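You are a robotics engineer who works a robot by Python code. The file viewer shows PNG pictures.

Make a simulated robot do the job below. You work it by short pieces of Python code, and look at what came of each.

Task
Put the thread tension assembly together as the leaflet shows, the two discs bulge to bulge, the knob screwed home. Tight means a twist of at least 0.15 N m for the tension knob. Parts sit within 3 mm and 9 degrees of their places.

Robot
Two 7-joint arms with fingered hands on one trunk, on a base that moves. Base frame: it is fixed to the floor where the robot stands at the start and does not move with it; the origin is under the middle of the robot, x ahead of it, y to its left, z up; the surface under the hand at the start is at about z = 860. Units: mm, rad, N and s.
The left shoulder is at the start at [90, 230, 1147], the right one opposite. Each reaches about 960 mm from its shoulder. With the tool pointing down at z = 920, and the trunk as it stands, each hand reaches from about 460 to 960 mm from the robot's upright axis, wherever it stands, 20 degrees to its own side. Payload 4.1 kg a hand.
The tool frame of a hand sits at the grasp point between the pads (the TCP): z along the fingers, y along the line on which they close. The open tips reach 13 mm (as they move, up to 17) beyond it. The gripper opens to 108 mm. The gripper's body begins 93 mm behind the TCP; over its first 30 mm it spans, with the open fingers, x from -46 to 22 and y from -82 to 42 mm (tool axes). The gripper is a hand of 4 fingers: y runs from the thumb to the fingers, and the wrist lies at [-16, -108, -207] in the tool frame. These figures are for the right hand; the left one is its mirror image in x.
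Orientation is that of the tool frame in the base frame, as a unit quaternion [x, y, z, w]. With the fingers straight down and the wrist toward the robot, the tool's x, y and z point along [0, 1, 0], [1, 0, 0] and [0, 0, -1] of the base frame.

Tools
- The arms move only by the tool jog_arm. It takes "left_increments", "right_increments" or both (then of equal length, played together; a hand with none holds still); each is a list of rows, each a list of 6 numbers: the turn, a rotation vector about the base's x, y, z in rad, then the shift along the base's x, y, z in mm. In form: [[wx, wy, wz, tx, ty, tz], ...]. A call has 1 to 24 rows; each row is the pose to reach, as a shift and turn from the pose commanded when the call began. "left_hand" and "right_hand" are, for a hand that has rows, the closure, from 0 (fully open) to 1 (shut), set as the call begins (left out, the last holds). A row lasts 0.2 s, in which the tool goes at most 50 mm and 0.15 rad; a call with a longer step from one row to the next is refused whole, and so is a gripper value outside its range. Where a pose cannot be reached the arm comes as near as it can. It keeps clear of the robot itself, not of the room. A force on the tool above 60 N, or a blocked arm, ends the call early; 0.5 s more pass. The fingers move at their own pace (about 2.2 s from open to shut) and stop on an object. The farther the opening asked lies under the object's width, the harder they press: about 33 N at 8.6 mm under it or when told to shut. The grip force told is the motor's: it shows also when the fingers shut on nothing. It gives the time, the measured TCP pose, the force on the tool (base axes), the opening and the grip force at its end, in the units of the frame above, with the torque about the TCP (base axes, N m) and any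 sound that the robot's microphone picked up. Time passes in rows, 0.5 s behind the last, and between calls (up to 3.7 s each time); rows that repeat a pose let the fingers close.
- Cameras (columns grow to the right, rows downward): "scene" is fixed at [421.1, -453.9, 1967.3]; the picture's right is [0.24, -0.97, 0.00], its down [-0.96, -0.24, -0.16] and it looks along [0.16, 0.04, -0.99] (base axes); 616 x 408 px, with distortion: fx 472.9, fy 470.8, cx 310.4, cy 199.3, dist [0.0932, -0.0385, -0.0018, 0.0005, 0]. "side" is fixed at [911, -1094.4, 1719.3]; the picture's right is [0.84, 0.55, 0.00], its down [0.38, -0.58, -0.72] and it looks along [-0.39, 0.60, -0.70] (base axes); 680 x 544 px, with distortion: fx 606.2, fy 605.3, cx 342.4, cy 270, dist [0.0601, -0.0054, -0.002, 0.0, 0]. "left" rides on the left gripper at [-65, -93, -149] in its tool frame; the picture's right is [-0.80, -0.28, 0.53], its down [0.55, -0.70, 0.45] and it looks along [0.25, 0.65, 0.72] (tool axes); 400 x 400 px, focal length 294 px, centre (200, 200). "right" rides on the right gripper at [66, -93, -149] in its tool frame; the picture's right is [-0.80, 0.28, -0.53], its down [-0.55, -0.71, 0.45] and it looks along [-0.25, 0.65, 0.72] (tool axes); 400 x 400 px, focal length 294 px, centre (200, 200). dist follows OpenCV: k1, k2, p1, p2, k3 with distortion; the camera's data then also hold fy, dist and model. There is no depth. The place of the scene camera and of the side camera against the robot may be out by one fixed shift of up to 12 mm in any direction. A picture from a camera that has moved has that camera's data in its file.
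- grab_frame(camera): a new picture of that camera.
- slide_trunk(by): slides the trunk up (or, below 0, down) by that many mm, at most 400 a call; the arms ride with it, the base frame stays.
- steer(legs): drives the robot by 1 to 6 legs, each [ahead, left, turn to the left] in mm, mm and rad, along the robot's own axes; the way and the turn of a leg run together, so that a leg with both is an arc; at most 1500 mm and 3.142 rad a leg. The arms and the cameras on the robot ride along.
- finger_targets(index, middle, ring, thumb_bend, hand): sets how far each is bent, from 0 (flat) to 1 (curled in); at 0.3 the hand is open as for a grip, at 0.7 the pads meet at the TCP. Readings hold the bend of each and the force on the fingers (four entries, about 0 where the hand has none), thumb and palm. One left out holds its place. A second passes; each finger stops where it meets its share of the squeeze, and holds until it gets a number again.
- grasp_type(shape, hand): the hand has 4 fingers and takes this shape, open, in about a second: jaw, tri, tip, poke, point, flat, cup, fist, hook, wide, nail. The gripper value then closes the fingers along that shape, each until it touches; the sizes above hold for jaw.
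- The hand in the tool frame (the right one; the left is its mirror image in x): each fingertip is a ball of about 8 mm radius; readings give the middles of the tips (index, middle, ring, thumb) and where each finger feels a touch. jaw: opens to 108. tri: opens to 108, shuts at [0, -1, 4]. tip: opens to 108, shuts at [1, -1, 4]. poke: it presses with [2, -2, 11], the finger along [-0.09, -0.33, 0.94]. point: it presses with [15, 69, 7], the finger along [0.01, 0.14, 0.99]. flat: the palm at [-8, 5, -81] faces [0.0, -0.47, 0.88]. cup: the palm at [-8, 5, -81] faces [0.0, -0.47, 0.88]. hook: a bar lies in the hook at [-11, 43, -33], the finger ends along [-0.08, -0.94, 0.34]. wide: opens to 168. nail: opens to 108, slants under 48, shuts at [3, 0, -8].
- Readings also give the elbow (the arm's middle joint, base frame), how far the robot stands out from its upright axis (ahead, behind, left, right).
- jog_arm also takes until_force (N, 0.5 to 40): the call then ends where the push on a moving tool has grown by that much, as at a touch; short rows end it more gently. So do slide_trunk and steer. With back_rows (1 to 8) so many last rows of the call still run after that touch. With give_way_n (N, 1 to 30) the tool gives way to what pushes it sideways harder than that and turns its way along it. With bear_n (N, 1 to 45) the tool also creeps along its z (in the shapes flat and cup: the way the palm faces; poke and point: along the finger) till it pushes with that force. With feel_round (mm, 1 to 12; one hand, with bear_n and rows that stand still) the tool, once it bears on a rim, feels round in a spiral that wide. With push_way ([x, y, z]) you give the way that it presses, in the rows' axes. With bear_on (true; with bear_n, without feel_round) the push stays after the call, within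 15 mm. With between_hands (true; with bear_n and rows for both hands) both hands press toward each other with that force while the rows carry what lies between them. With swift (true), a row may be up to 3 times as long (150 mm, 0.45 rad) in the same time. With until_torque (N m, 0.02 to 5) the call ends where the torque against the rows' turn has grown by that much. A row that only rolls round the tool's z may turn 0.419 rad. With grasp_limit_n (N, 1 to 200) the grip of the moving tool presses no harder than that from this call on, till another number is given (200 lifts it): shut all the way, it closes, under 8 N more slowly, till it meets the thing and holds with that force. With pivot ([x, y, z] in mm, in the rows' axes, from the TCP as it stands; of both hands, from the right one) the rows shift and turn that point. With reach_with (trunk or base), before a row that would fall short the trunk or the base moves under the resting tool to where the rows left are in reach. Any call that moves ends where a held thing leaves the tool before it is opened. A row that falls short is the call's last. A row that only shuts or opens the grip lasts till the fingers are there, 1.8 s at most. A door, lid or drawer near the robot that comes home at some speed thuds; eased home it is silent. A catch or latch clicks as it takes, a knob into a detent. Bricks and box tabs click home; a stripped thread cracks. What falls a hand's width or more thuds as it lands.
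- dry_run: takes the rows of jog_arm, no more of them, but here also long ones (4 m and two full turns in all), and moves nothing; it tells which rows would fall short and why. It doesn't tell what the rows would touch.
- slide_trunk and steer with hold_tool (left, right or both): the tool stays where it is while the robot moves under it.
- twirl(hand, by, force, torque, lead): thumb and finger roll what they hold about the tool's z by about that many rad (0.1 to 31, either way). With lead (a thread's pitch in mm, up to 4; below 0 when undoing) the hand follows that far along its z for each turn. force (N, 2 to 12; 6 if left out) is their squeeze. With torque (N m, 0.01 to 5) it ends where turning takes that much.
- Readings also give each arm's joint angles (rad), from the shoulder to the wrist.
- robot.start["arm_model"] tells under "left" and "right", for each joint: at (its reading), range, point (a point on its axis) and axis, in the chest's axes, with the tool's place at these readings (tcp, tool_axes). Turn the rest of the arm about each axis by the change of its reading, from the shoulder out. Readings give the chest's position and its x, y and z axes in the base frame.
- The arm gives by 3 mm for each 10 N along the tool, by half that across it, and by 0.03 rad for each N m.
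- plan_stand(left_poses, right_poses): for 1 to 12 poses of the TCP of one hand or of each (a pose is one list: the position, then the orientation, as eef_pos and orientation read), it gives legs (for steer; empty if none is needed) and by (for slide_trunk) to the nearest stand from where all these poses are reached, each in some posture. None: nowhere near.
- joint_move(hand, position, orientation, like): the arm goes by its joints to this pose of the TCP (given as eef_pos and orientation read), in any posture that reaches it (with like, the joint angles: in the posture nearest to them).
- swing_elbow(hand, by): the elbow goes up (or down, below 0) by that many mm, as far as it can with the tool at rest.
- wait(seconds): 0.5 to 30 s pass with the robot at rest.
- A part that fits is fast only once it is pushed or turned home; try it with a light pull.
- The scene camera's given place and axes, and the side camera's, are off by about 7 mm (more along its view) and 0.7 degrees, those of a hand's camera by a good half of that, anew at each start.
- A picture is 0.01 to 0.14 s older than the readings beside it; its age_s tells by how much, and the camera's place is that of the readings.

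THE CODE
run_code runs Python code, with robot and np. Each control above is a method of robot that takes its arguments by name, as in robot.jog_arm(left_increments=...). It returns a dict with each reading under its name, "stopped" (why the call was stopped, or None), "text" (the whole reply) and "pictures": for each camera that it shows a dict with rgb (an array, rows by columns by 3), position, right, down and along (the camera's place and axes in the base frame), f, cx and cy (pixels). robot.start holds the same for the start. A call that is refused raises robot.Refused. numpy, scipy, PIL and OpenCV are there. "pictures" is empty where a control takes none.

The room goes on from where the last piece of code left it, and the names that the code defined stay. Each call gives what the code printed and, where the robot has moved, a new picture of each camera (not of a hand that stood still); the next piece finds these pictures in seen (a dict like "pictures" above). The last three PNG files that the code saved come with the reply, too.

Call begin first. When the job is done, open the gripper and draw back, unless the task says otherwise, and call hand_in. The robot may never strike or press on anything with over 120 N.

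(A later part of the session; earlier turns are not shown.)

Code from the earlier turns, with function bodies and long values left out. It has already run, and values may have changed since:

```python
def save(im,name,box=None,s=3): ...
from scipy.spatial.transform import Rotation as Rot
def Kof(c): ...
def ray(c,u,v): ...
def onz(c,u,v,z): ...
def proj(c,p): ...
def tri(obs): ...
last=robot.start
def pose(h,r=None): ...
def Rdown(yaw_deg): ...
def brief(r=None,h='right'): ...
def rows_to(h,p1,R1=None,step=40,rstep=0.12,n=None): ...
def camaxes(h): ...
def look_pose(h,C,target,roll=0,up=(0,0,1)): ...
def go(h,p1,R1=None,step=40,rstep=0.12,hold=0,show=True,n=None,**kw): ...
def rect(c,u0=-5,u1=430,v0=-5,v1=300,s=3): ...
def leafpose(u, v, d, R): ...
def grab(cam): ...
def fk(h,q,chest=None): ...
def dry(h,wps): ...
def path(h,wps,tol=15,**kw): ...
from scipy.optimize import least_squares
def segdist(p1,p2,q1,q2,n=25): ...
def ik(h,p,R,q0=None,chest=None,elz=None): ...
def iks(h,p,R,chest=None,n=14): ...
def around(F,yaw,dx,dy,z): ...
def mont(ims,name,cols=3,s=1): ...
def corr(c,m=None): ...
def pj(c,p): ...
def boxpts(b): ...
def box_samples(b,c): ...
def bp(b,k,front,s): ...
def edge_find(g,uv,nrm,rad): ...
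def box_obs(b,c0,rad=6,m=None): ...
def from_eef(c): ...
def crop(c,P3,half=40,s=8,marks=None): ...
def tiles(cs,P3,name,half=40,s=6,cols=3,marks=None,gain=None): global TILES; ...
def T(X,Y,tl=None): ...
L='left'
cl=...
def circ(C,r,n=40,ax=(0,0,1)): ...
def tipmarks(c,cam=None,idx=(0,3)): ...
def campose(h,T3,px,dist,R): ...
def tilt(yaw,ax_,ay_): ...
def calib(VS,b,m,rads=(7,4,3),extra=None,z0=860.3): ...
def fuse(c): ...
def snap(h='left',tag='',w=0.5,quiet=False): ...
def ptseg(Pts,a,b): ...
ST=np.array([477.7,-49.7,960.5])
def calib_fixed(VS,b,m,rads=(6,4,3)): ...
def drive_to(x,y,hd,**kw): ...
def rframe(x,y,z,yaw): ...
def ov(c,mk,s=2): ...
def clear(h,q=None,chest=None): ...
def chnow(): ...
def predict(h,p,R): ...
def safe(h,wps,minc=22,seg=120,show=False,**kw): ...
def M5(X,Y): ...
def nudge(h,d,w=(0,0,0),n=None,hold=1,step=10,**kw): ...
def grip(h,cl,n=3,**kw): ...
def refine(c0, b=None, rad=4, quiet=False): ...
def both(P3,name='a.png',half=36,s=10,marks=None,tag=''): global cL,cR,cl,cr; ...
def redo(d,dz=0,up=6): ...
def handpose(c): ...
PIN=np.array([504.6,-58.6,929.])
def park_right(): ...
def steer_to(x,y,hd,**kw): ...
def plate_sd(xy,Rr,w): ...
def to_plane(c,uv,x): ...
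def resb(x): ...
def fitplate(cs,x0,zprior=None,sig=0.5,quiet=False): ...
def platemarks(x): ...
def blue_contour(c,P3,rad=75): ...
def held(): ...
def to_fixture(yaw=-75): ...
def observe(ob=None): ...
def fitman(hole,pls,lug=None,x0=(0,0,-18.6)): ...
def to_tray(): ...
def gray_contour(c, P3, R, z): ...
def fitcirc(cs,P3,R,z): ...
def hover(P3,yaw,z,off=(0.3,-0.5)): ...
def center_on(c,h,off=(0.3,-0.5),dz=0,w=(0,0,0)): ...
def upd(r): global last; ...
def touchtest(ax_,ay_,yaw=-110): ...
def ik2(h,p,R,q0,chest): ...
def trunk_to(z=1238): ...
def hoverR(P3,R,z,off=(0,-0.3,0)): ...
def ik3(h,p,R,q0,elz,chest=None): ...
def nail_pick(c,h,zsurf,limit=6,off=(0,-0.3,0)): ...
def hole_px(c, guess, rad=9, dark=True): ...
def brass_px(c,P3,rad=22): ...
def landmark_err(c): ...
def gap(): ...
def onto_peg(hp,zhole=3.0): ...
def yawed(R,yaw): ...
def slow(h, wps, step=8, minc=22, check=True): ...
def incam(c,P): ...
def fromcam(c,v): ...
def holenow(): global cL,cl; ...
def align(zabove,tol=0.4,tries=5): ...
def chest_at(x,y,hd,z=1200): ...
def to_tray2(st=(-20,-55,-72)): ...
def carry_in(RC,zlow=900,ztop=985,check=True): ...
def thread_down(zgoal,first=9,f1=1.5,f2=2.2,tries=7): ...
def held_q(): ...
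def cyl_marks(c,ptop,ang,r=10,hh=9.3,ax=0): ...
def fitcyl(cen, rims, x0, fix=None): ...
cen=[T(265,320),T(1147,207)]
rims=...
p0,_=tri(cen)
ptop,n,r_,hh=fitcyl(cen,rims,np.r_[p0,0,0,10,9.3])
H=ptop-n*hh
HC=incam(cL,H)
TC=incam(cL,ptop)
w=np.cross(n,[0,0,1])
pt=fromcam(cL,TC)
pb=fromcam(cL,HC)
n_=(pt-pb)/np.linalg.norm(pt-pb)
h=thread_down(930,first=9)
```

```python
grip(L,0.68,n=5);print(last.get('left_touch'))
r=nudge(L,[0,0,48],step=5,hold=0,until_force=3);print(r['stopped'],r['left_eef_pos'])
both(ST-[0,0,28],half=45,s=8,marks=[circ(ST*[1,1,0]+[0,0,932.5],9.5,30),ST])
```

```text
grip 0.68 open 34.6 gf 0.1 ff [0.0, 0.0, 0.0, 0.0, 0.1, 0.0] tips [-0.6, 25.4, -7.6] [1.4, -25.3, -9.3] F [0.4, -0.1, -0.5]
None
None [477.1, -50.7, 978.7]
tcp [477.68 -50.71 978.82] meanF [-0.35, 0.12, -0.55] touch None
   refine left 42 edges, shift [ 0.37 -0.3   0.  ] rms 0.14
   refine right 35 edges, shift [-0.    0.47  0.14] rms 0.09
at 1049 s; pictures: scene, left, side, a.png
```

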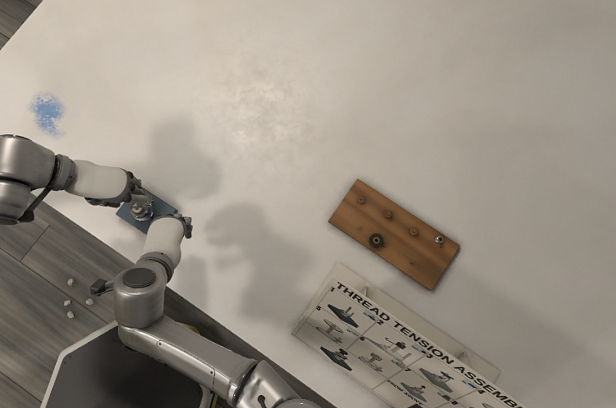

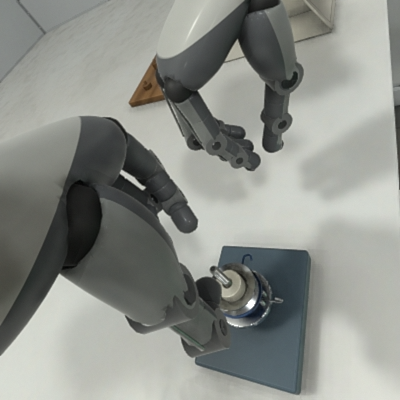

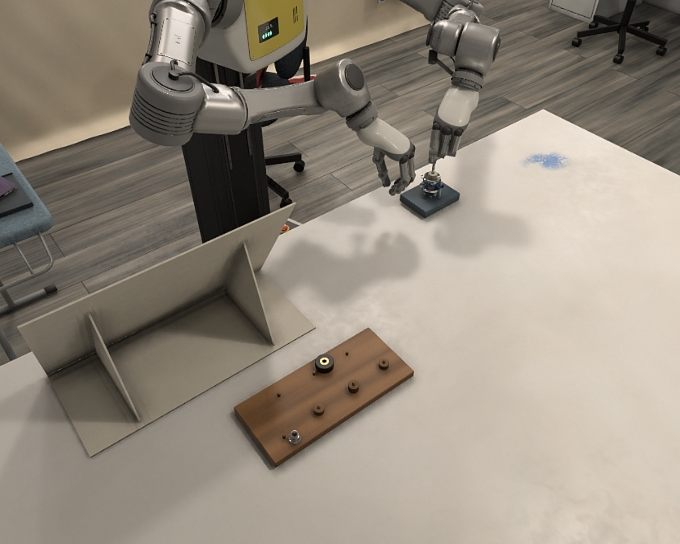

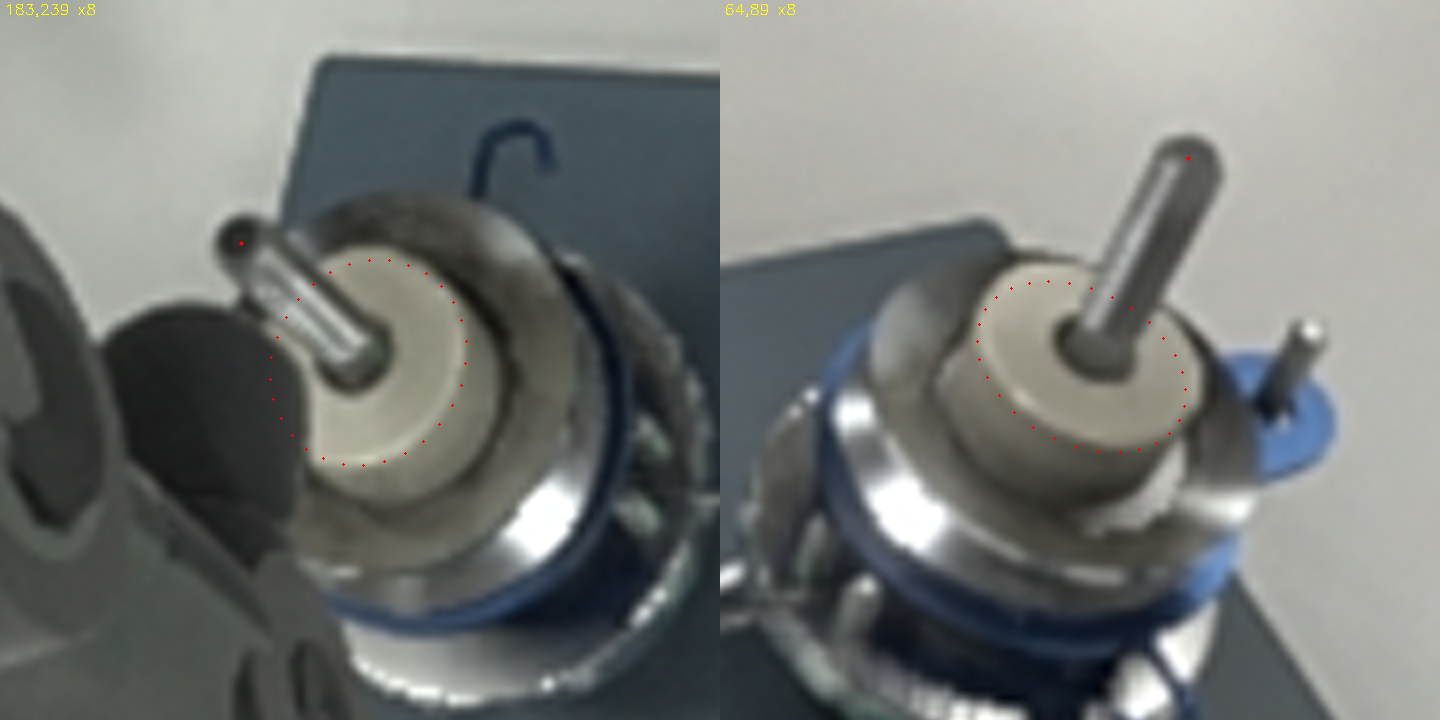

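```python
ok=to_tray2((-20,-55,-72))
CS=np.array([584.7,-711.7,882.])
ok=ok and safe(L,[([610,-620,950],tilt(-85,-1,-7)),hoverR(CS+[22,5,0],tilt(-100,-1,-7),915)],step=20)
ca=snap(tag='cone')
ok=ok and safe(L,[hoverR(CS+[15,10,0],tilt(-65,-1,-7),912)],step=20)
cb=snap(tag='cone');print(last['left_elbow'])
tiles([ca,cb],CS,'a.png',30,12,2,[circ(CS*[1,1,0]+[0,0,873],9,30)])
```

```text
clear 462.0 q [1.216, 0.473, -0.852, 1.401, 1.517, -1.22, -0.258]
right parked True [1.703, 1.553, -1.204, 2.26, 1.566, -1.232, 0.911]
base [-83.1, 8.1, -0.77] None left tcp [568.5, 12.3, 1008.0] [0.009, 2.058, -0.374, 2.166, 2.258, -0.374, -0.407]
   clear 214.0 q [0.888, 0.923, -0.702, 1.649, 1.215, -1.089, 0.257]
   clear 152.0 q [1.091, 0.658, -0.787, 1.281, 1.175, -1.073, 0.183]
right z [ 132.1 -577.6 1248. ] [564. 462. 448. 261. 426.]
base [-19.5, -53.2, -1.27] None left tcp [609.6, -458.3, 977.5] [0.164, 1.536, -0.342, 2.047, 1.148, -0.784, 0.679]
[407. 178. 169. 153. 144.] [596. 587. 579. 426. 542.] [-19.7, -57.5, 1228.8] [-110.0, -672.9, 1247.3]
   clear 108.0 q [0.972, 0.836, -0.651, 0.946, 1.456, -1.04, -0.356]
238 left cone tcp [ 607.11 -709.29  911.54] reading-fused [-0.51 -0.41 -0.34]
   clear 55.0 q [0.826, 0.906, -0.724, 1.333, 0.869, -0.99, 0.705]
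239 left cone tcp [ 601.88 -700.55  912.77] reading-fused [-0.28  0.45 -0.47]
[545.7, -236.6, 1100.3]
at 1080 s; pictures: scene, right, left, side, a.png
```

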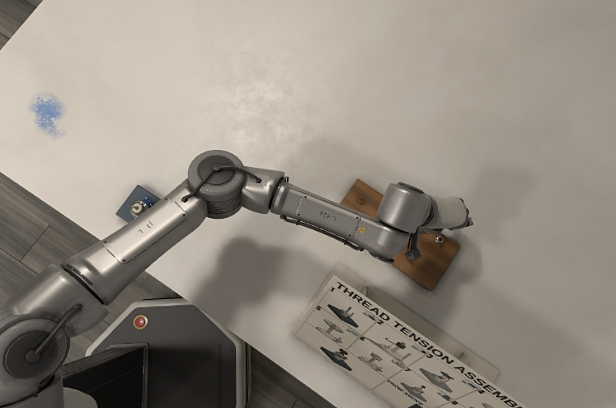

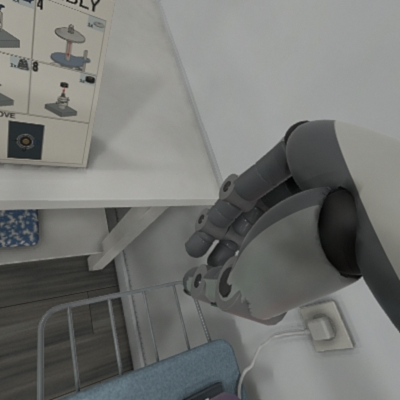

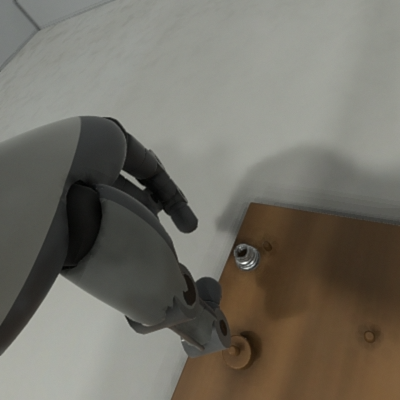

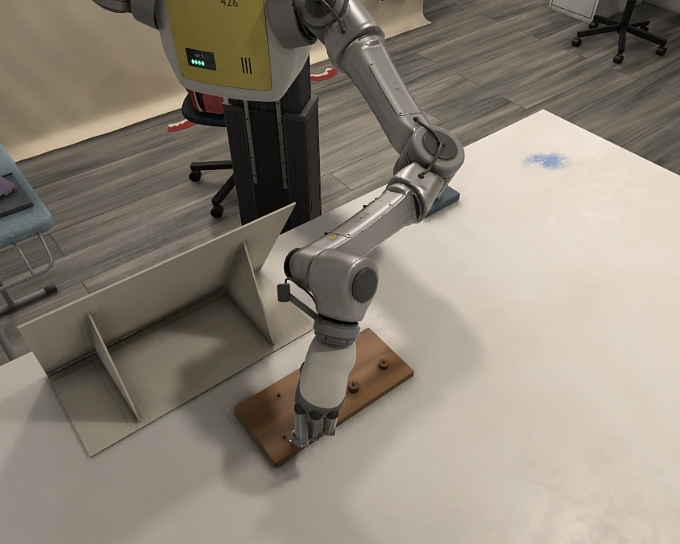

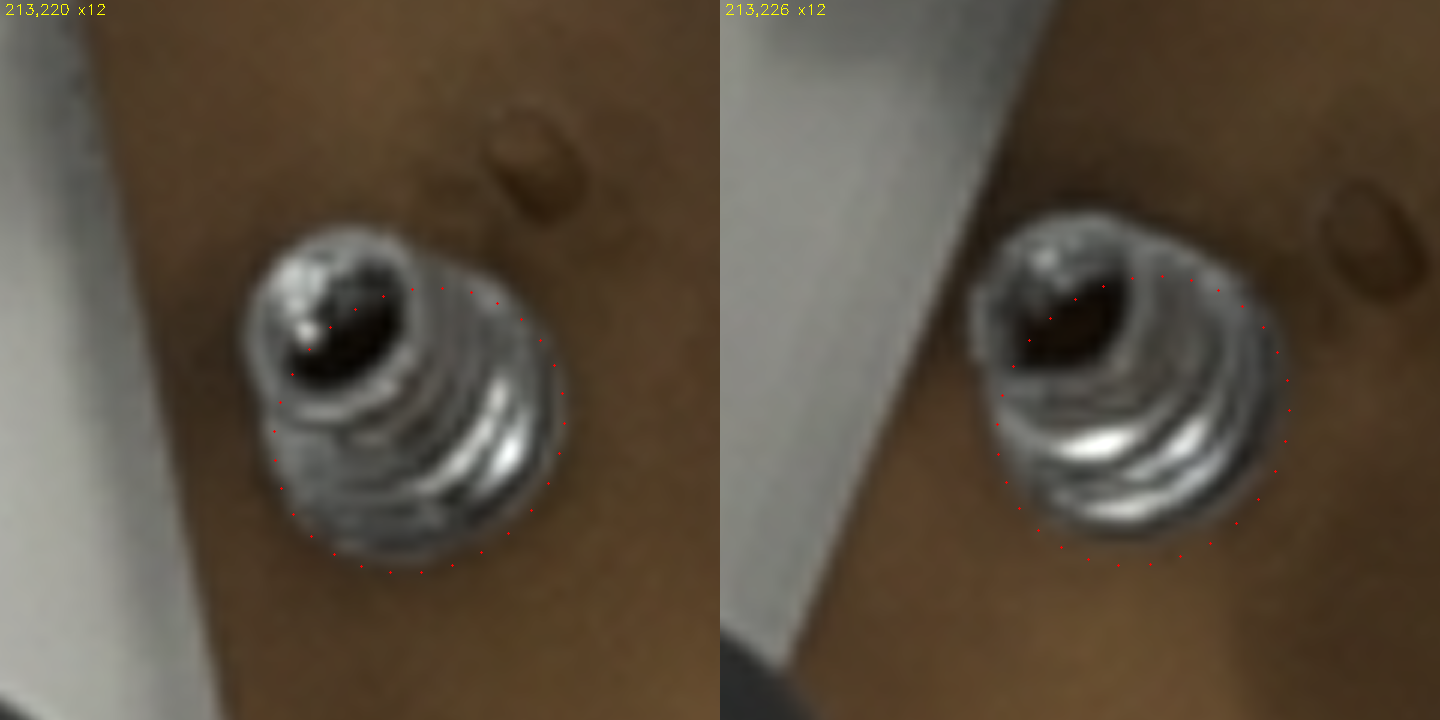

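```python
b1=onz(*T(415,415),874);b2=onz(*T(1138,398),874);print(b1,b2)
for z in (887,889,891): print(z,onz(*T(335,322),z),onz(*T(1060,305),z))
CS=np.r_[((b1+b2)/2)[:2],882];RS=tilt(-68,-0.5,-7)
grip(L,0.72,n=3)
ok=safe(L,[hoverR(CS,RS,912,(-0.3,-0.4,0)),hoverR(CS,RS,898,(-0.3,-0.4,0))],step=6)
c=snap(tag='cone');print(last['left_fingertips'])
tiles([c],CS,'a.png',40,10,1,[circ(CS*[1,1,0]+[0,0,874],9,30),circ(CS*[1,1,0]+[0,0,889],5.5,20)])
```

```text
[ 584.32 -711.84  874.  ] [ 584.54 -712.51  874.  ]
887 [ 584.43 -712.31  887.  ] [ 584.83 -712.99  887.  ]
889 [ 584.34 -711.11  889.  ] [ 584.09 -712.09  889.  ]
891 [ 584.26 -709.91  891.  ] [ 583.36 -711.19  891.  ]
   grip 0.72 open 29.7 gf 0.1 ff [0.0, 0.0, 0.0, 0.1, 0.1, 0.0] tips [-0.6, 22.5, -8.1] [-0.3, -24.3, -8.0] F [1.1, 0.4, 0.8]
   clear 54.0 q [0.84, 0.864, -0.742, 1.293, 0.881, -0.969, 0.649]
240 left cone tcp [ 584.45 -712.41  897.66] reading-fused [-0.05 -0.19 -0.36]
[[-0.6, 22.5, -8.1], [9.4, -4.6, -50.7], [26.8, -7.0, -60.2], [-0.3, -24.3, -8.0]]
at 1084 s; pictures: scene, left, side, a.png
```

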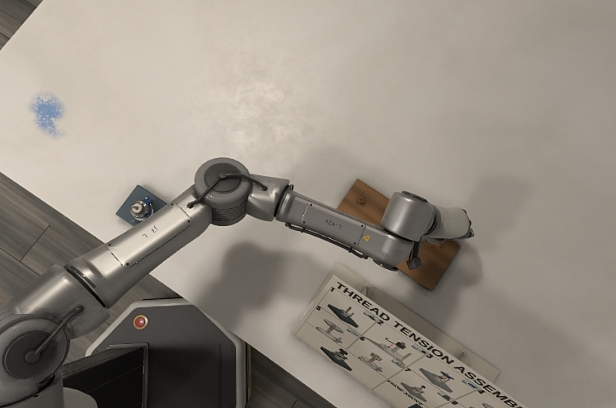

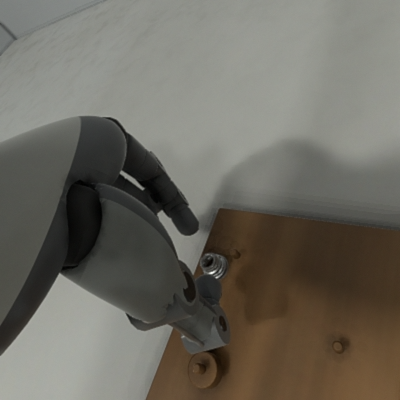

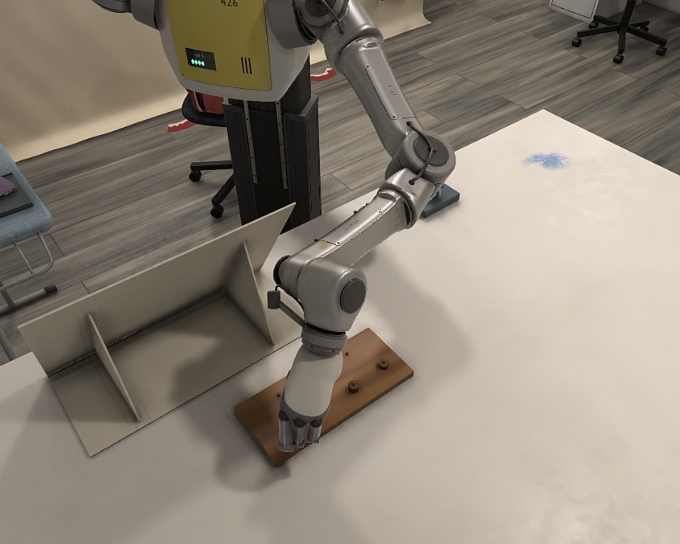

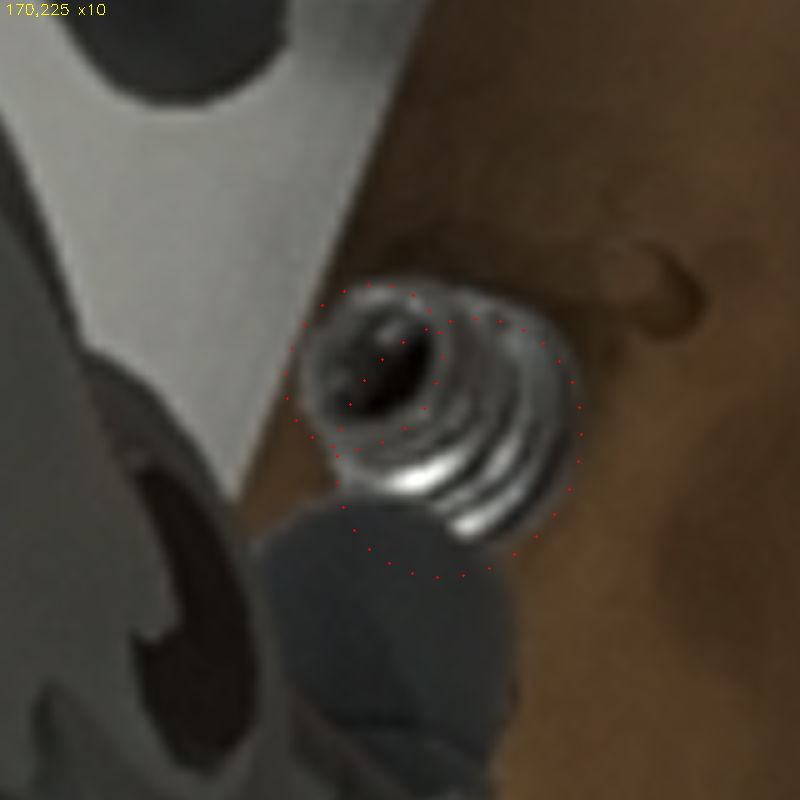

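```python
h=onz(*T(463,433),874);print(h)
c0,c1,c2=nail_pick(c,h,873,limit=5,off=(-0.3,-0.4,0))
```

```text
[ 583.98 -712.98  874.  ]
   shift [-0.04 -0.83 -0.  ]
t=1087.3 stop=stopped in row 9 (left hand): the force on the tool changed by as much as was asked; the commanded pose now lies on the row's line, as far along as the tool got p=[ 584.1 -715.4  874.4] yaw=-68.1 z=[-0.108, -0.053, -0.993] F=[-0.2, -0.6, -1.4] T=[0.0, -0.03, 0.01] open=31.9 gf=0.1 ff=[0.0, 0.1, 0.1, 0.0, 0.1, 0.0] elbow=[529.7, -254.9, 1082.3]
[1.8, 0.0, 0.1, 0.1, 3.1, 0.0] [[-4.8, 19.9, 1.3], None, None, [5.3, -18.3, -1.4]]
[6.8, 0.0, 0.0, 0.0, 6.1, 0.1] [[-0.7, 10.6, -1.2], None, None, [1.3, -9.6, -3.1]] [[-3.0, 14.0, -7.6], [8.5, -4.2, -60.7], [27.4, -6.5, -68.5], [-1.3, -14.4, -9.1]]
242 left pick tcp [ 584.91 -716.    874.6 ] reading-fused [-0.11  0.4   0.2 ]
243 left pick tcp [ 584.09 -716.77  879.27] reading-fused [ 0.41 -0.03  0.73]
   held? [2.0, 0.0, 0.1, 0.1, 2.0, 0.1] [[0.8, 9.7, -4.5], None, None, [-0.4, -8.0, -5.0]]
[[-1.4, 15.8, -8.3], [9.5, -2.8, -58.7], [26.6, -7.1, -67.0], [-1.3, -14.4, -9.1]]
at 1094 s; pictures: scene, left, side, a.png
```

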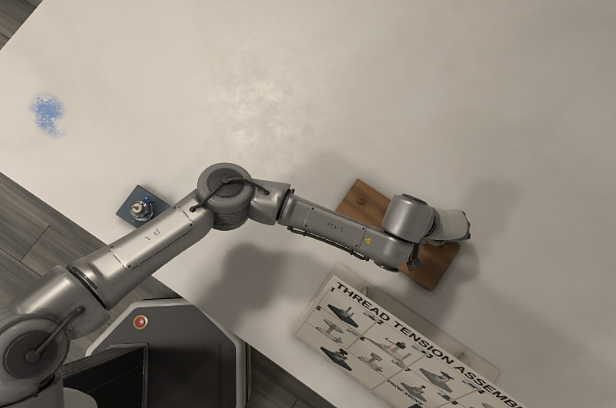

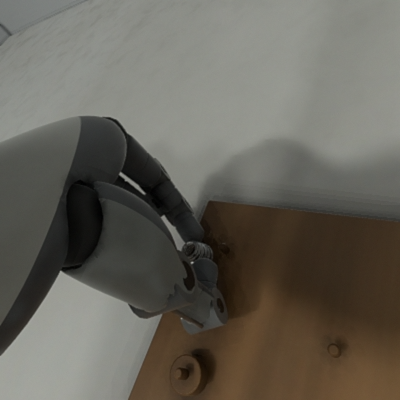

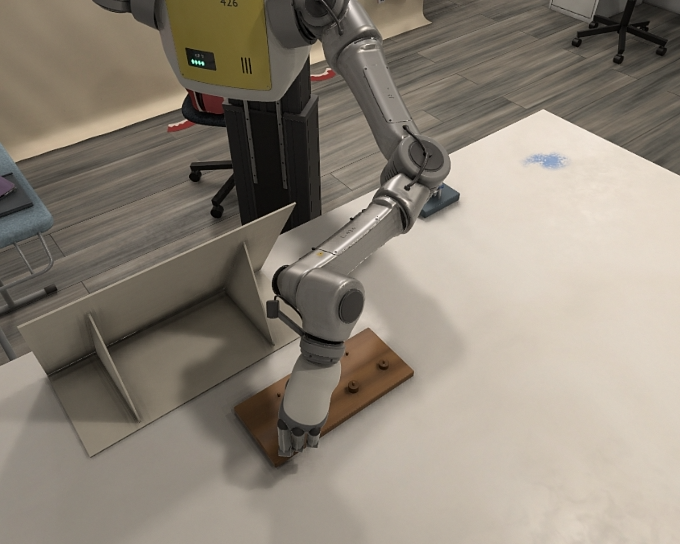

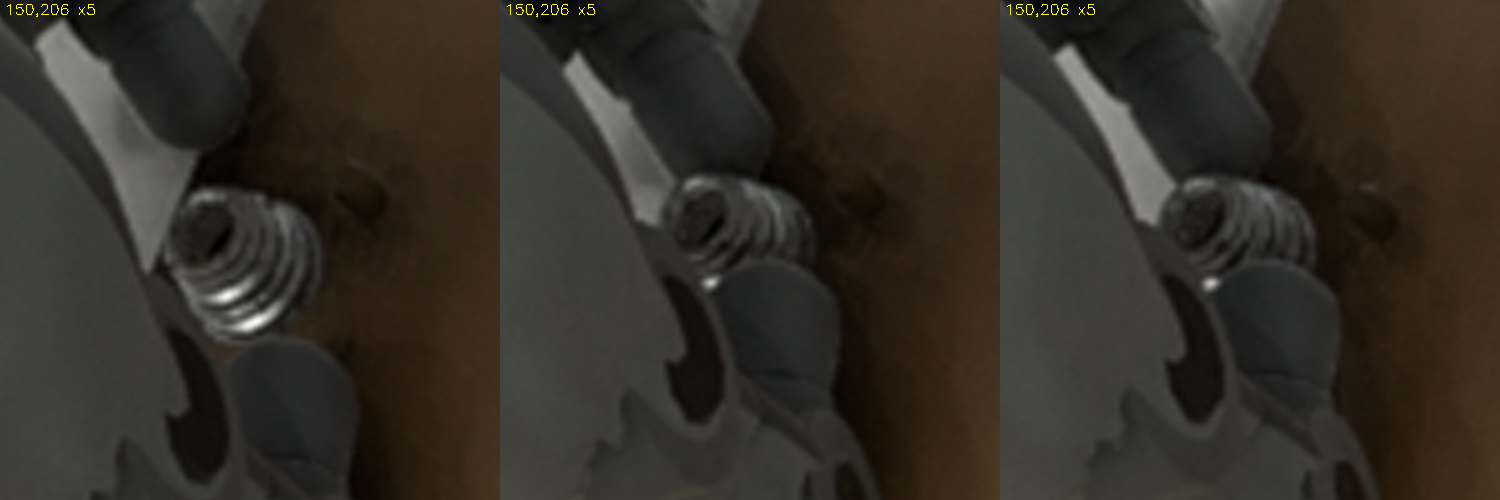

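```python
c3=snap(tag='cone',w=3,quiet=True);held();print(last['left_fingertips'])
for d in ([4,4,2],[-4,-4,0],[4,4,0],[-4,-4,0]): nudge(L,d,step=6,hold=0)
c4=snap(tag='cone',quiet=True);held();print(last['left_fingertips'])
mont([crop(c_,c_['tcp'],30,8) for c_ in (c2,c3,c4)],'a.png',3)
```

```text
held? [3.2, 0.0, 0.0, 0.0, 3.0, 0.0] [[0.7, 8.4, -4.0], None, None, [0.5, -8.0, -2.6]]
[[-2.3, 14.3, -8.3], [9.5, -2.8, -58.7], [26.6, -7.1, -67.0], [-1.3, -14.4, -9.1]]
   held? [2.8, 0.1, 0.0, 0.1, 2.9, 0.0] [[0.6, 9.2, -2.7], None, None, [0.3, -7.4, -3.8]]
[[-2.3, 14.3, -8.3], [9.5, -2.8, -58.7], [26.6, -6.4, -68.0], [-1.3, -14.4, -9.1]]
at 1100 s; pictures: scene, left, side, a.png
```

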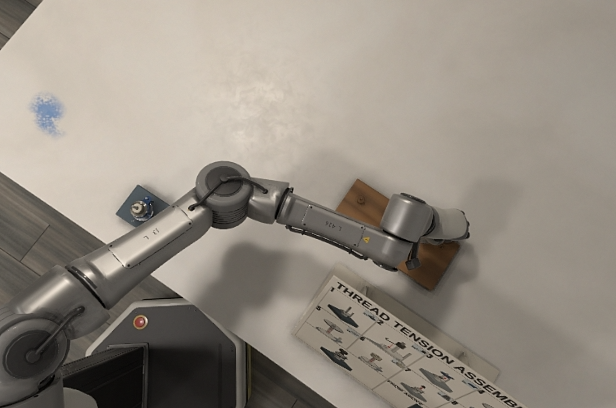

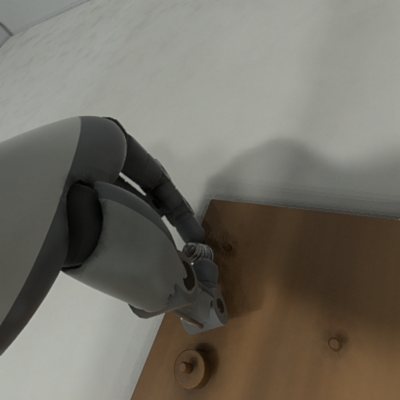

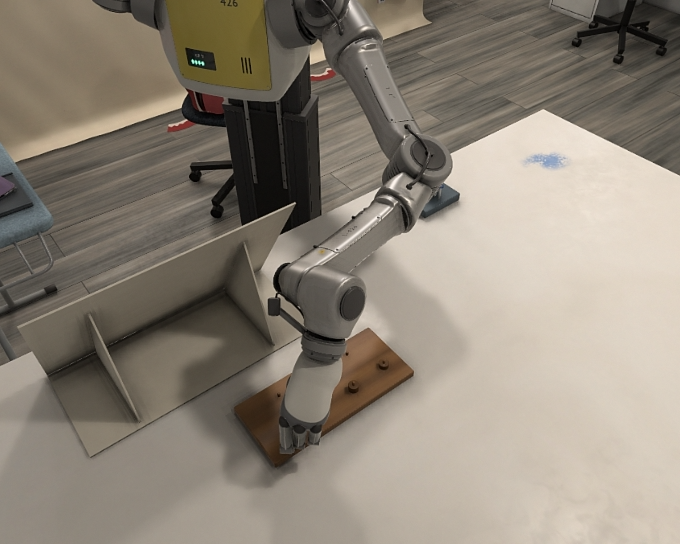

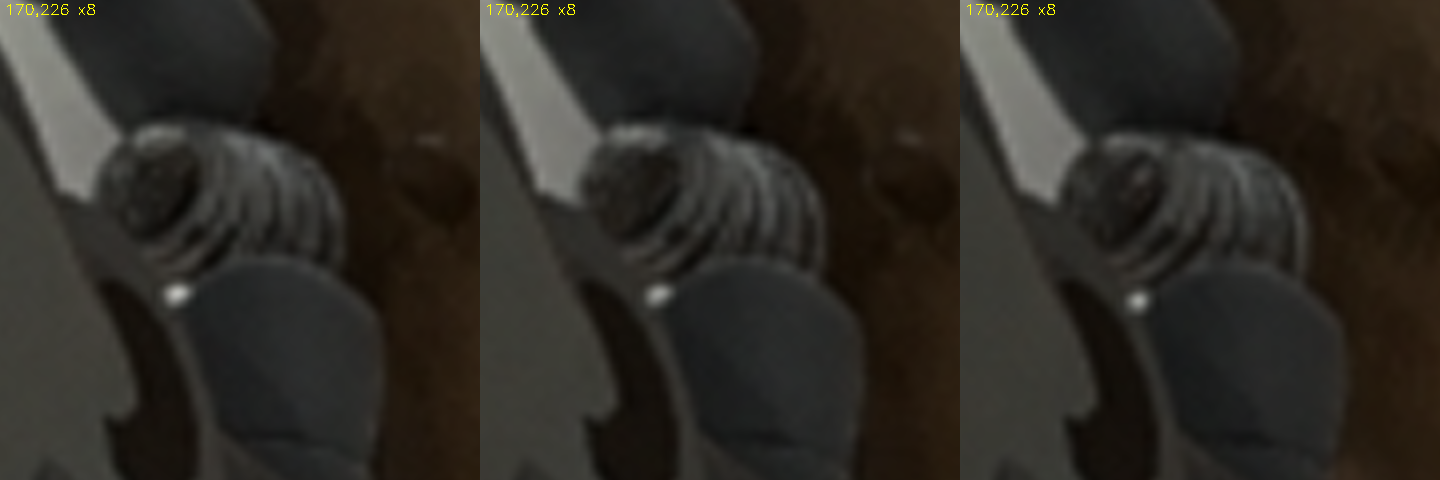

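```python
RC=pose(L)[1]
ok=slow(L,[([585,-716,899],None)],step=3)
ok=ok and slow(L,[([572,-655,900],None),([590,-570,900],None)],step=6)
c5=snap(tag='cone',quiet=True);held()
ok=ok and slow(L,[([605,-470,898],yawed(RC,-72)),([615,-420,890],yawed(RC,-75))],step=6)
c6=snap(tag='cone',quiet=True);held();print(last['left_fingertips'])
mont([crop(c_,c_['tcp'],30,8) for c_ in (c4,c5,c6)],'a.png',3)
```

```text
at [ 584.5 -716.6  898.3] q [0.846, 0.85, -0.733, 1.274, 0.881, -0.972, 0.637] ff [2.8, 0.1, 0.0, 0.0, 2.7, 0.0] clear 54.0
   at [ 590.9 -569.1  899.8] q [0.497, 1.155, -0.602, 1.785, 0.862, -0.983, 0.812] ff [2.5, 0.0, 0.0, 0.1, 2.5, 0.0] clear 65.0
   held? [2.5, 0.1, 0.0, 0.0, 2.6, 0.0] [[0.4, 9.5, -3.9], None, None, [0.0, -8.0, -3.9]]
   at [ 615.4 -420.5  887.4] q [0.014, 1.489, -0.41, 2.016, 0.983, -0.639, 0.724] ff [2.4, 0.0, 0.0, 0.1, 2.3, 0.0] clear 182.0
   held? [2.5, 0.1, 0.0, 0.0, 2.4, 0.0] [[1.3, 8.9, -2.9], None, None, [-0.1, -8.3, -3.6]]
[[-2.3, 14.3, -8.3], [8.4, -2.2, -58.2], [27.5, -7.0, -65.7], [-1.3, -14.4, -9.1]]
at 1119 s; pictures: scene, left, side, a.png
```

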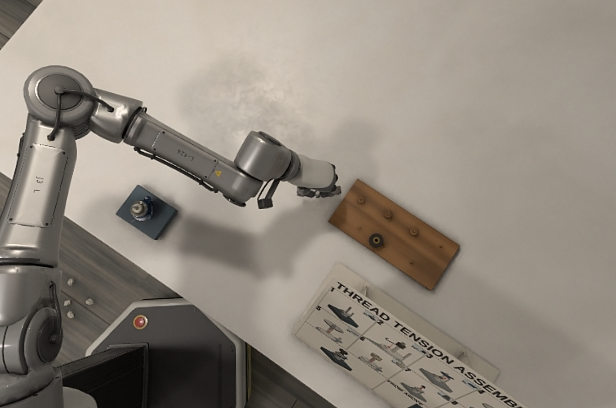

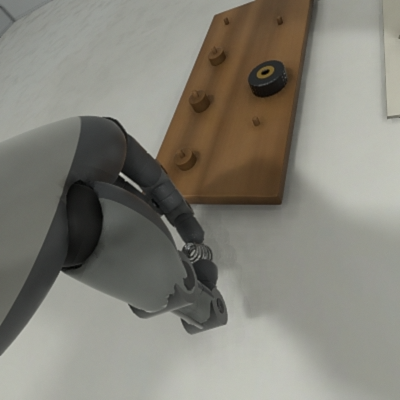

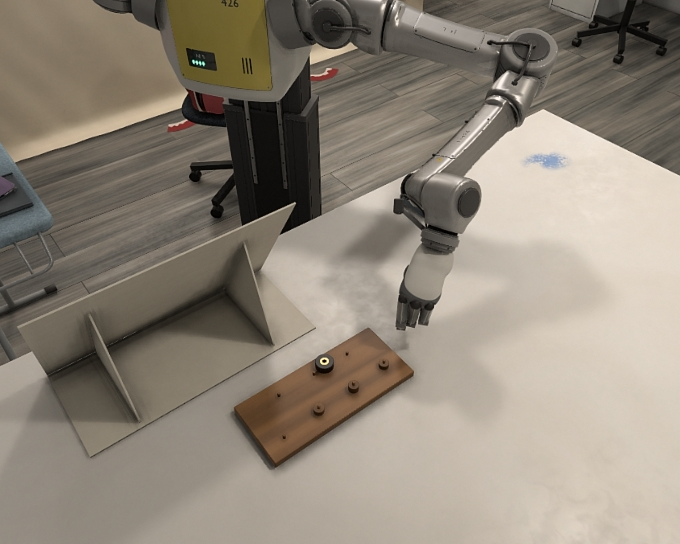

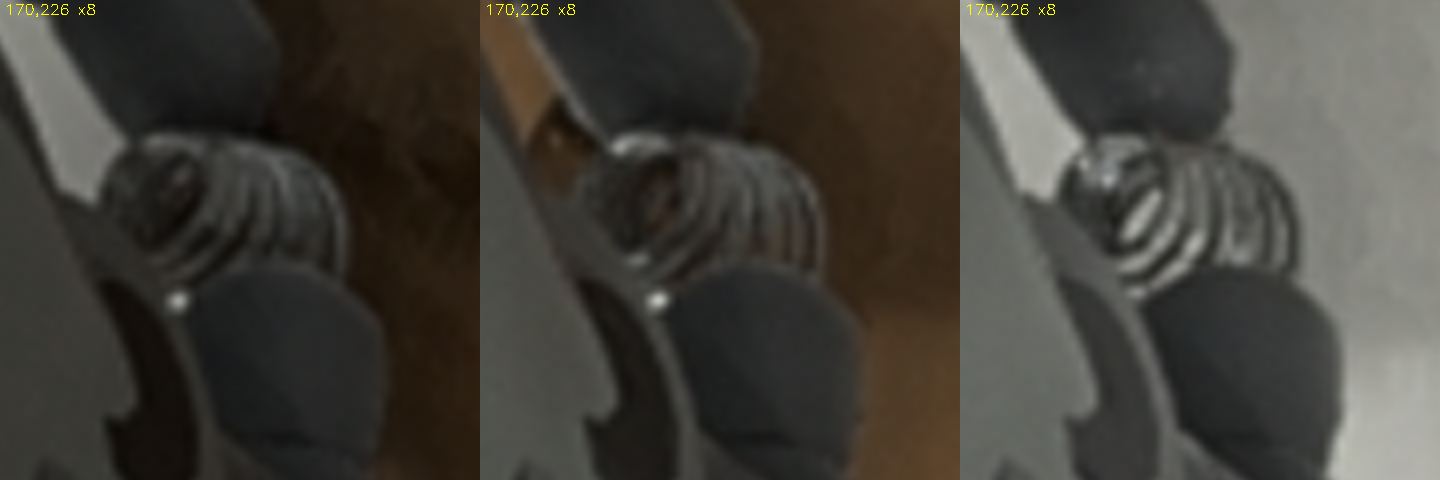

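```python
def carry_in2(RC,zlow=900,ztop=985):
    p,_=pose(L)
    steer_to(-85,10,-45,hold_tool='left')
    if not held(): return False
    if not slow(L,[([615,-250,zlow],yawed(RC,-75)),([615,-120,max(zlow,905)],yawed(RC,-75))],step=7): return False
    steer_to(-130,45,0,hold_tool='left')
    if not held(): return False
    dz=1238-last['chest position'][2]
    if abs(dz)>15: upd(robot.slide_trunk(by=float(dz),hold_tool='left'))
    if not slow(L,[([600,-50,940],None),([585,-30,ztop],None)],step=6): return False
    return held()
ok=carry_in2(RC,zlow=885)
c7=snap(tag='cone',quiet=True)
mont([crop(c_,c_['tcp'],30,8) for c_ in (c6,c7)],'b.png',2)
ok=ok and observe()
if ok:
    R=yawed(RC,-75)
    tgt=ST+[0,0,16]-R.apply([0,0,0])*[1,1,0]
    slow(L,[(tgt+[0,0,7],R),(tgt,R)],step=6)
    both(ST+[0,0,16],half=36,s=10,marks=[ST,PIN])
```

```text
base [-89.0, 8.1, -0.792] None left tcp [611.3, -425.2, 887.8] [0.958, 0.688, -0.836, 1.292, 1.154, -0.944, 0.155]
   held? [2.6, 0.0, 0.0, 0.0, 2.6, 0.1] [[0.2, 9.6, -4.1], None, None, [1.3, -7.9, -2.8]]
   at [ 614.7 -120.6  904.7] q [0.394, 1.358, -0.572, 1.936, 1.412, -0.801, 0.073] ff [2.6, 0.0, 0.1, 0.1, 2.5, 0.0] clear 383.0
   >> cut short: leg 1
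base [-122.9, 41.6, -0.1] None left tcp [615.2, -121.1, 903.1] [1.234, 0.222, -0.913, 0.939, 1.436, -1.08, -0.415]
   held? [3.1, 0.0, 0.0, 0.0, 3.1, 0.0] [[0.7, 9.1, -1.5], None, None, [2.3, -8.7, -2.7]]
   at [585.7 -30.1 985.3] q [1.154, 0.518, -0.836, 1.424, 1.443, -1.222, -0.209] ff [2.4, 0.0, 0.0, 0.0, 2.3, 0.0] clear 436.0
   held? [2.4, 0.0, 0.0, 0.0, 2.3, 0.0] [[0.8, 8.9, -2.5], None, None, [1.3, -7.7, -3.1]]
observer True 174.0 [1.194, 1.086, -1.478, 2.302, 0.609, -1.157, 1.445]
   at [478.2 -49.2 976.8] q [1.04, 0.588, -0.89, 1.847, 1.283, -1.196, 0.119] ff [2.4, 0.0, 0.1, 0.1, 2.4, 0.0] clear 384.0
tcp [479.12 -49.   976.79] meanF [-0.55, 0.3, -0.26] touch [[1.1, 8.7, -2.3], None, None, [1.2, -7.8, -2.8]]
   refine left 47 edges, shift [-0.   -0.36 -0.2 ] rms 0.13
   refine right 34 edges, shift [ 0.26 -0.03  0.51] rms 0.1
at 1164 s; pictures: scene, right, left, side, b.png, a.png
```

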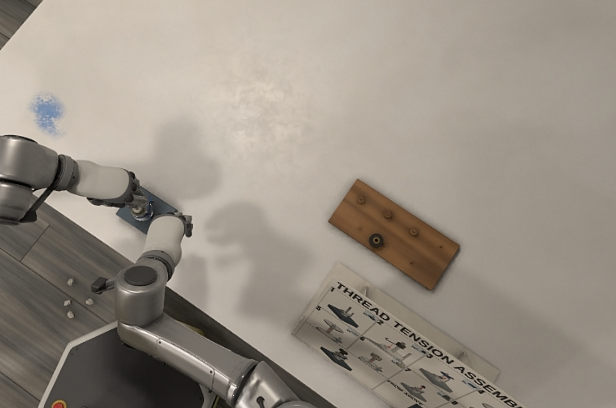

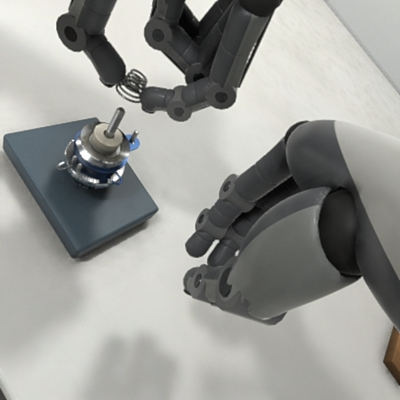

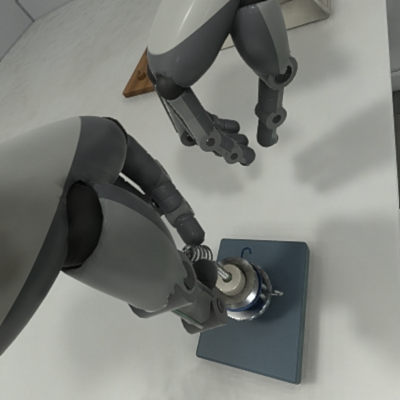

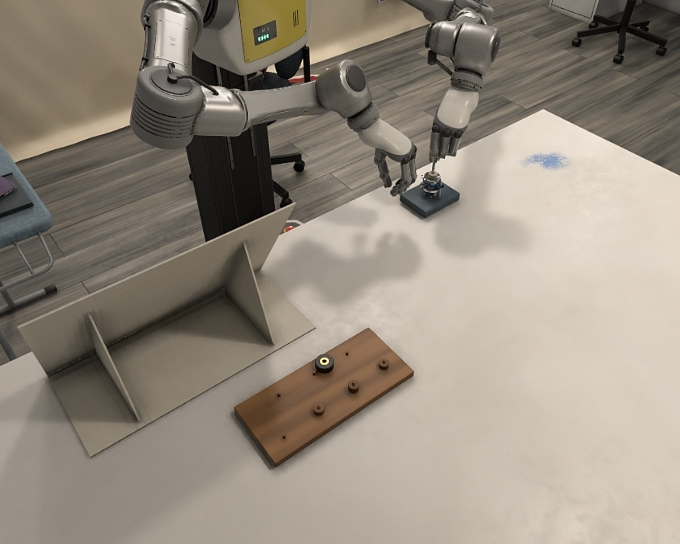

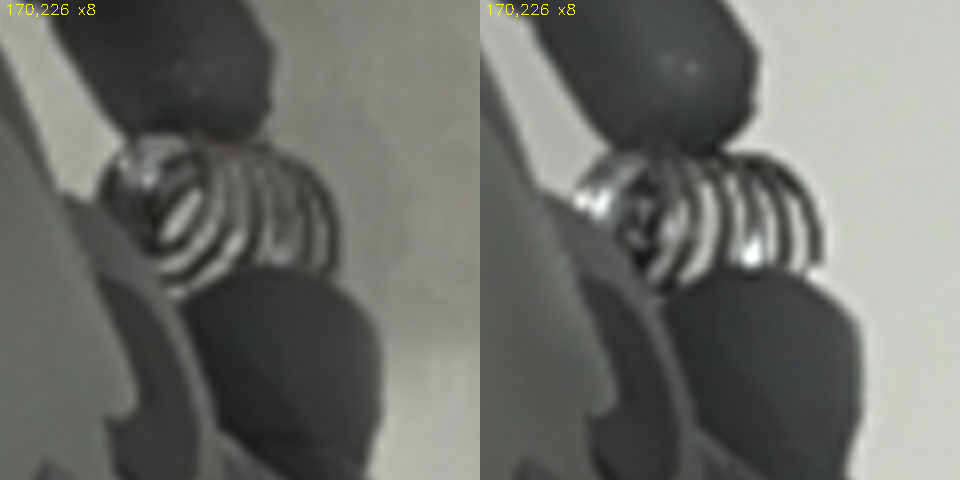

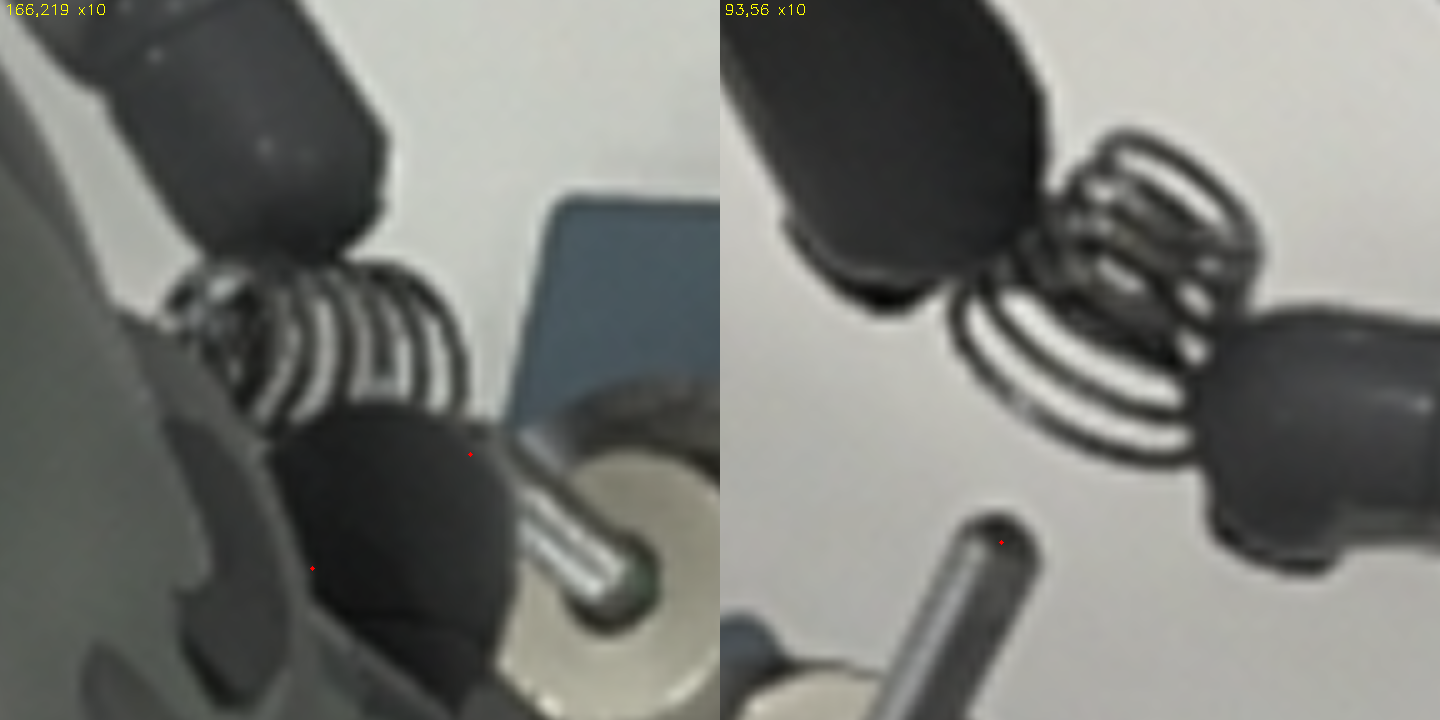

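```python
def fitcone(rims,x0):
    def unpack(x):
        n=np.array([x[3],x[4],1.]);n/=np.linalg.norm(n);return x[:3],n,x[5],x[6],x[7]
    def f(x):
        p,n,r0,r1,hh=unpack(x);out=[]
        for (c,u,v),lv in rims:
            q=pj(c,circ(p-n*hh*lv,r1 if lv else r0,360,n));dd=np.hypot(*(q-[u,v]).T);i=dd.argmin()
            t=q[(i+1)%360]-q[i-1];t/=np.linalg.norm(t);e=np.array([u,v])-q[i];out.append(e[0]*t[1]-e[1]*t[0])
        return np.r_[out,(r0-5.1)*1.5,(r1-8.4)*1.5,(hh-14)*.4]
    s=least_squares(f,x0,x_scale=[1,1,1,.05,.05,1,1,1]);p,n,r0,r1,hh=unpack(s.x)
    print('top',p,'axis',np.round(n,3).tolist(),'lean',round(np.degrees(np.arccos(n[2])),1),'r',round(r0,2),round(r1,2),'h',round(hh,2),'rms',round(s.fun.std(),2));return p,n,r0,r1,hh
rims=[(T(*q),0) for q in [(172,305),(190,281),(222,266),(270,320),(263,378),(1110,152),(1128,134),(1168,145),(1215,185),(1248,232),(1254,268)]]+[(T(*q),1) for q in [(385,269),(425,286),(453,332),(461,390),(968,289),(955,315),(981,366),(1034,414),(1102,448),(1160,462)]]
p0,_=tri([T(215,340),T(1182,208)]);p1,_=tri([T(345,385),T(1100,365)]);print(p0,p1)
n0=(p0-p1)/(p0-p1)[2]
ptop,n,r0,r1,hh=fitcone(rims,np.r_[p0,n0[:2],5.1,8.4,14])
print('bottom-ST',ptop-n*hh-ST,'axis in tool',cl['R'].inv().apply(n))
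tiles([cL,cR],ST+[0,0,16],'a.png',36,10,2,[circ(ptop,r0,30,n),circ(ptop-n*hh,r1,30,n),ST])
```

```text
[483.01 -48.57 986.04] [479.87 -49.37 975.13]
top [483.33 -48.19 986.32] axis [0.292, 0.028, 0.956] lean 17.1 r 5.2 8.26 h 13.21 rms 0.45
bottom-ST [ 1.77  1.14 13.2 ] axis in tool [ 0.17  0.06 -0.98]
at 1164 s; pictures: a.png
```

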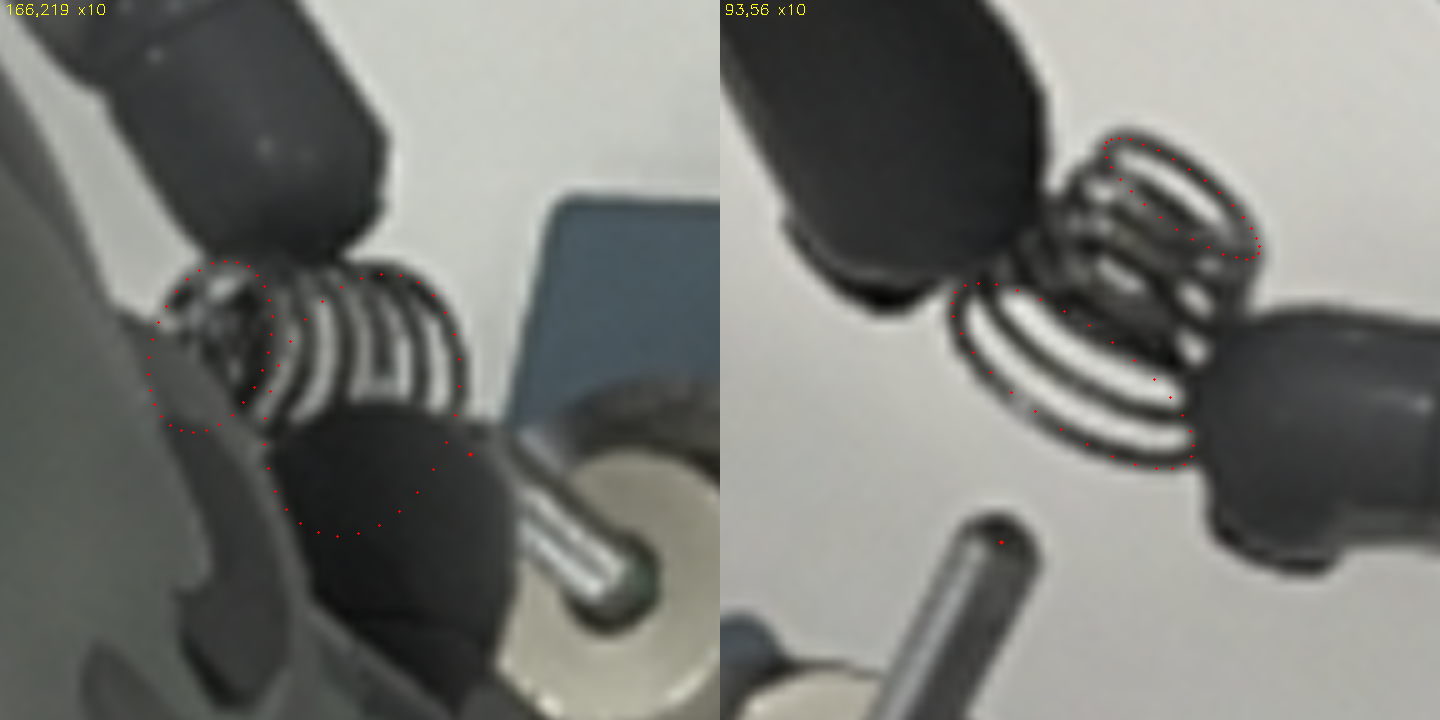

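```python
Hm=ptop-n*hh/2;HC=incam(cL,ptop-n*hh);TC=incam(cL,ptop)
w=np.cross(n,[0,0,1]);w*=np.radians(16)/np.linalg.norm(w)
print(dry(L,[(pose(L)[0],Rot.from_rotvec(w)*pose(L)[1])])['text'][:50])
r=nudge(L,(ST-Hm)*[1,1,0],w=w,n=14,pivot=list(Hm-cl['tcp']));held();print(r['left_joint angles'])
both(ST+[0,0,16],half=36,s=10)
pt=fromcam(cL,TC);pb=fromcam(cL,HC);n_=(pt-pb)/np.linalg.norm(pt-pb);print(pb-ST,n_*57.3)
tiles([cL,cR],ST+[0,0,16],'a.png',36,10,2,[circ(pt,r0,30,n_),circ(pb,r1,30,n_),ST])
```

```text
every row is in reach
left fingertips at the last pose, as now bent (base frame): [[479.0, -63.0, 985.0], [477.0, -42.0, 1036.0], [492.0, -34.0, 1046.0], [473.0, -35.0, 985.0]]
every row is in reach
left fingertips at the last 
   held? [2.4, 0.1, 0.1, 0.0, 2.3, 0.0] [[1.5, 9.5, -3.2], None, None, [0.6, -8.6, -2.6]]
[1.0, 0.602, -0.969, 2.012, 0.934, -1.18, 0.202]
tcp [475.5  -50.07 975.83] meanF [-0.04, -0.09, -0.06] touch [[0.6, 8.9, -2.2], None, None, [0.9, -8.4, -3.2]]
   refine left 44 edges, shift [-0.66 -0.05  0.63] rms 0.12
   refine right 28 edges, shift [ 0.34 -0.    0.48] rms 0.11
[-1.78  0.47 13.27] [ 1.42 -0.2  57.28]
at 1168 s; pictures: scene, left, side, a.png
```

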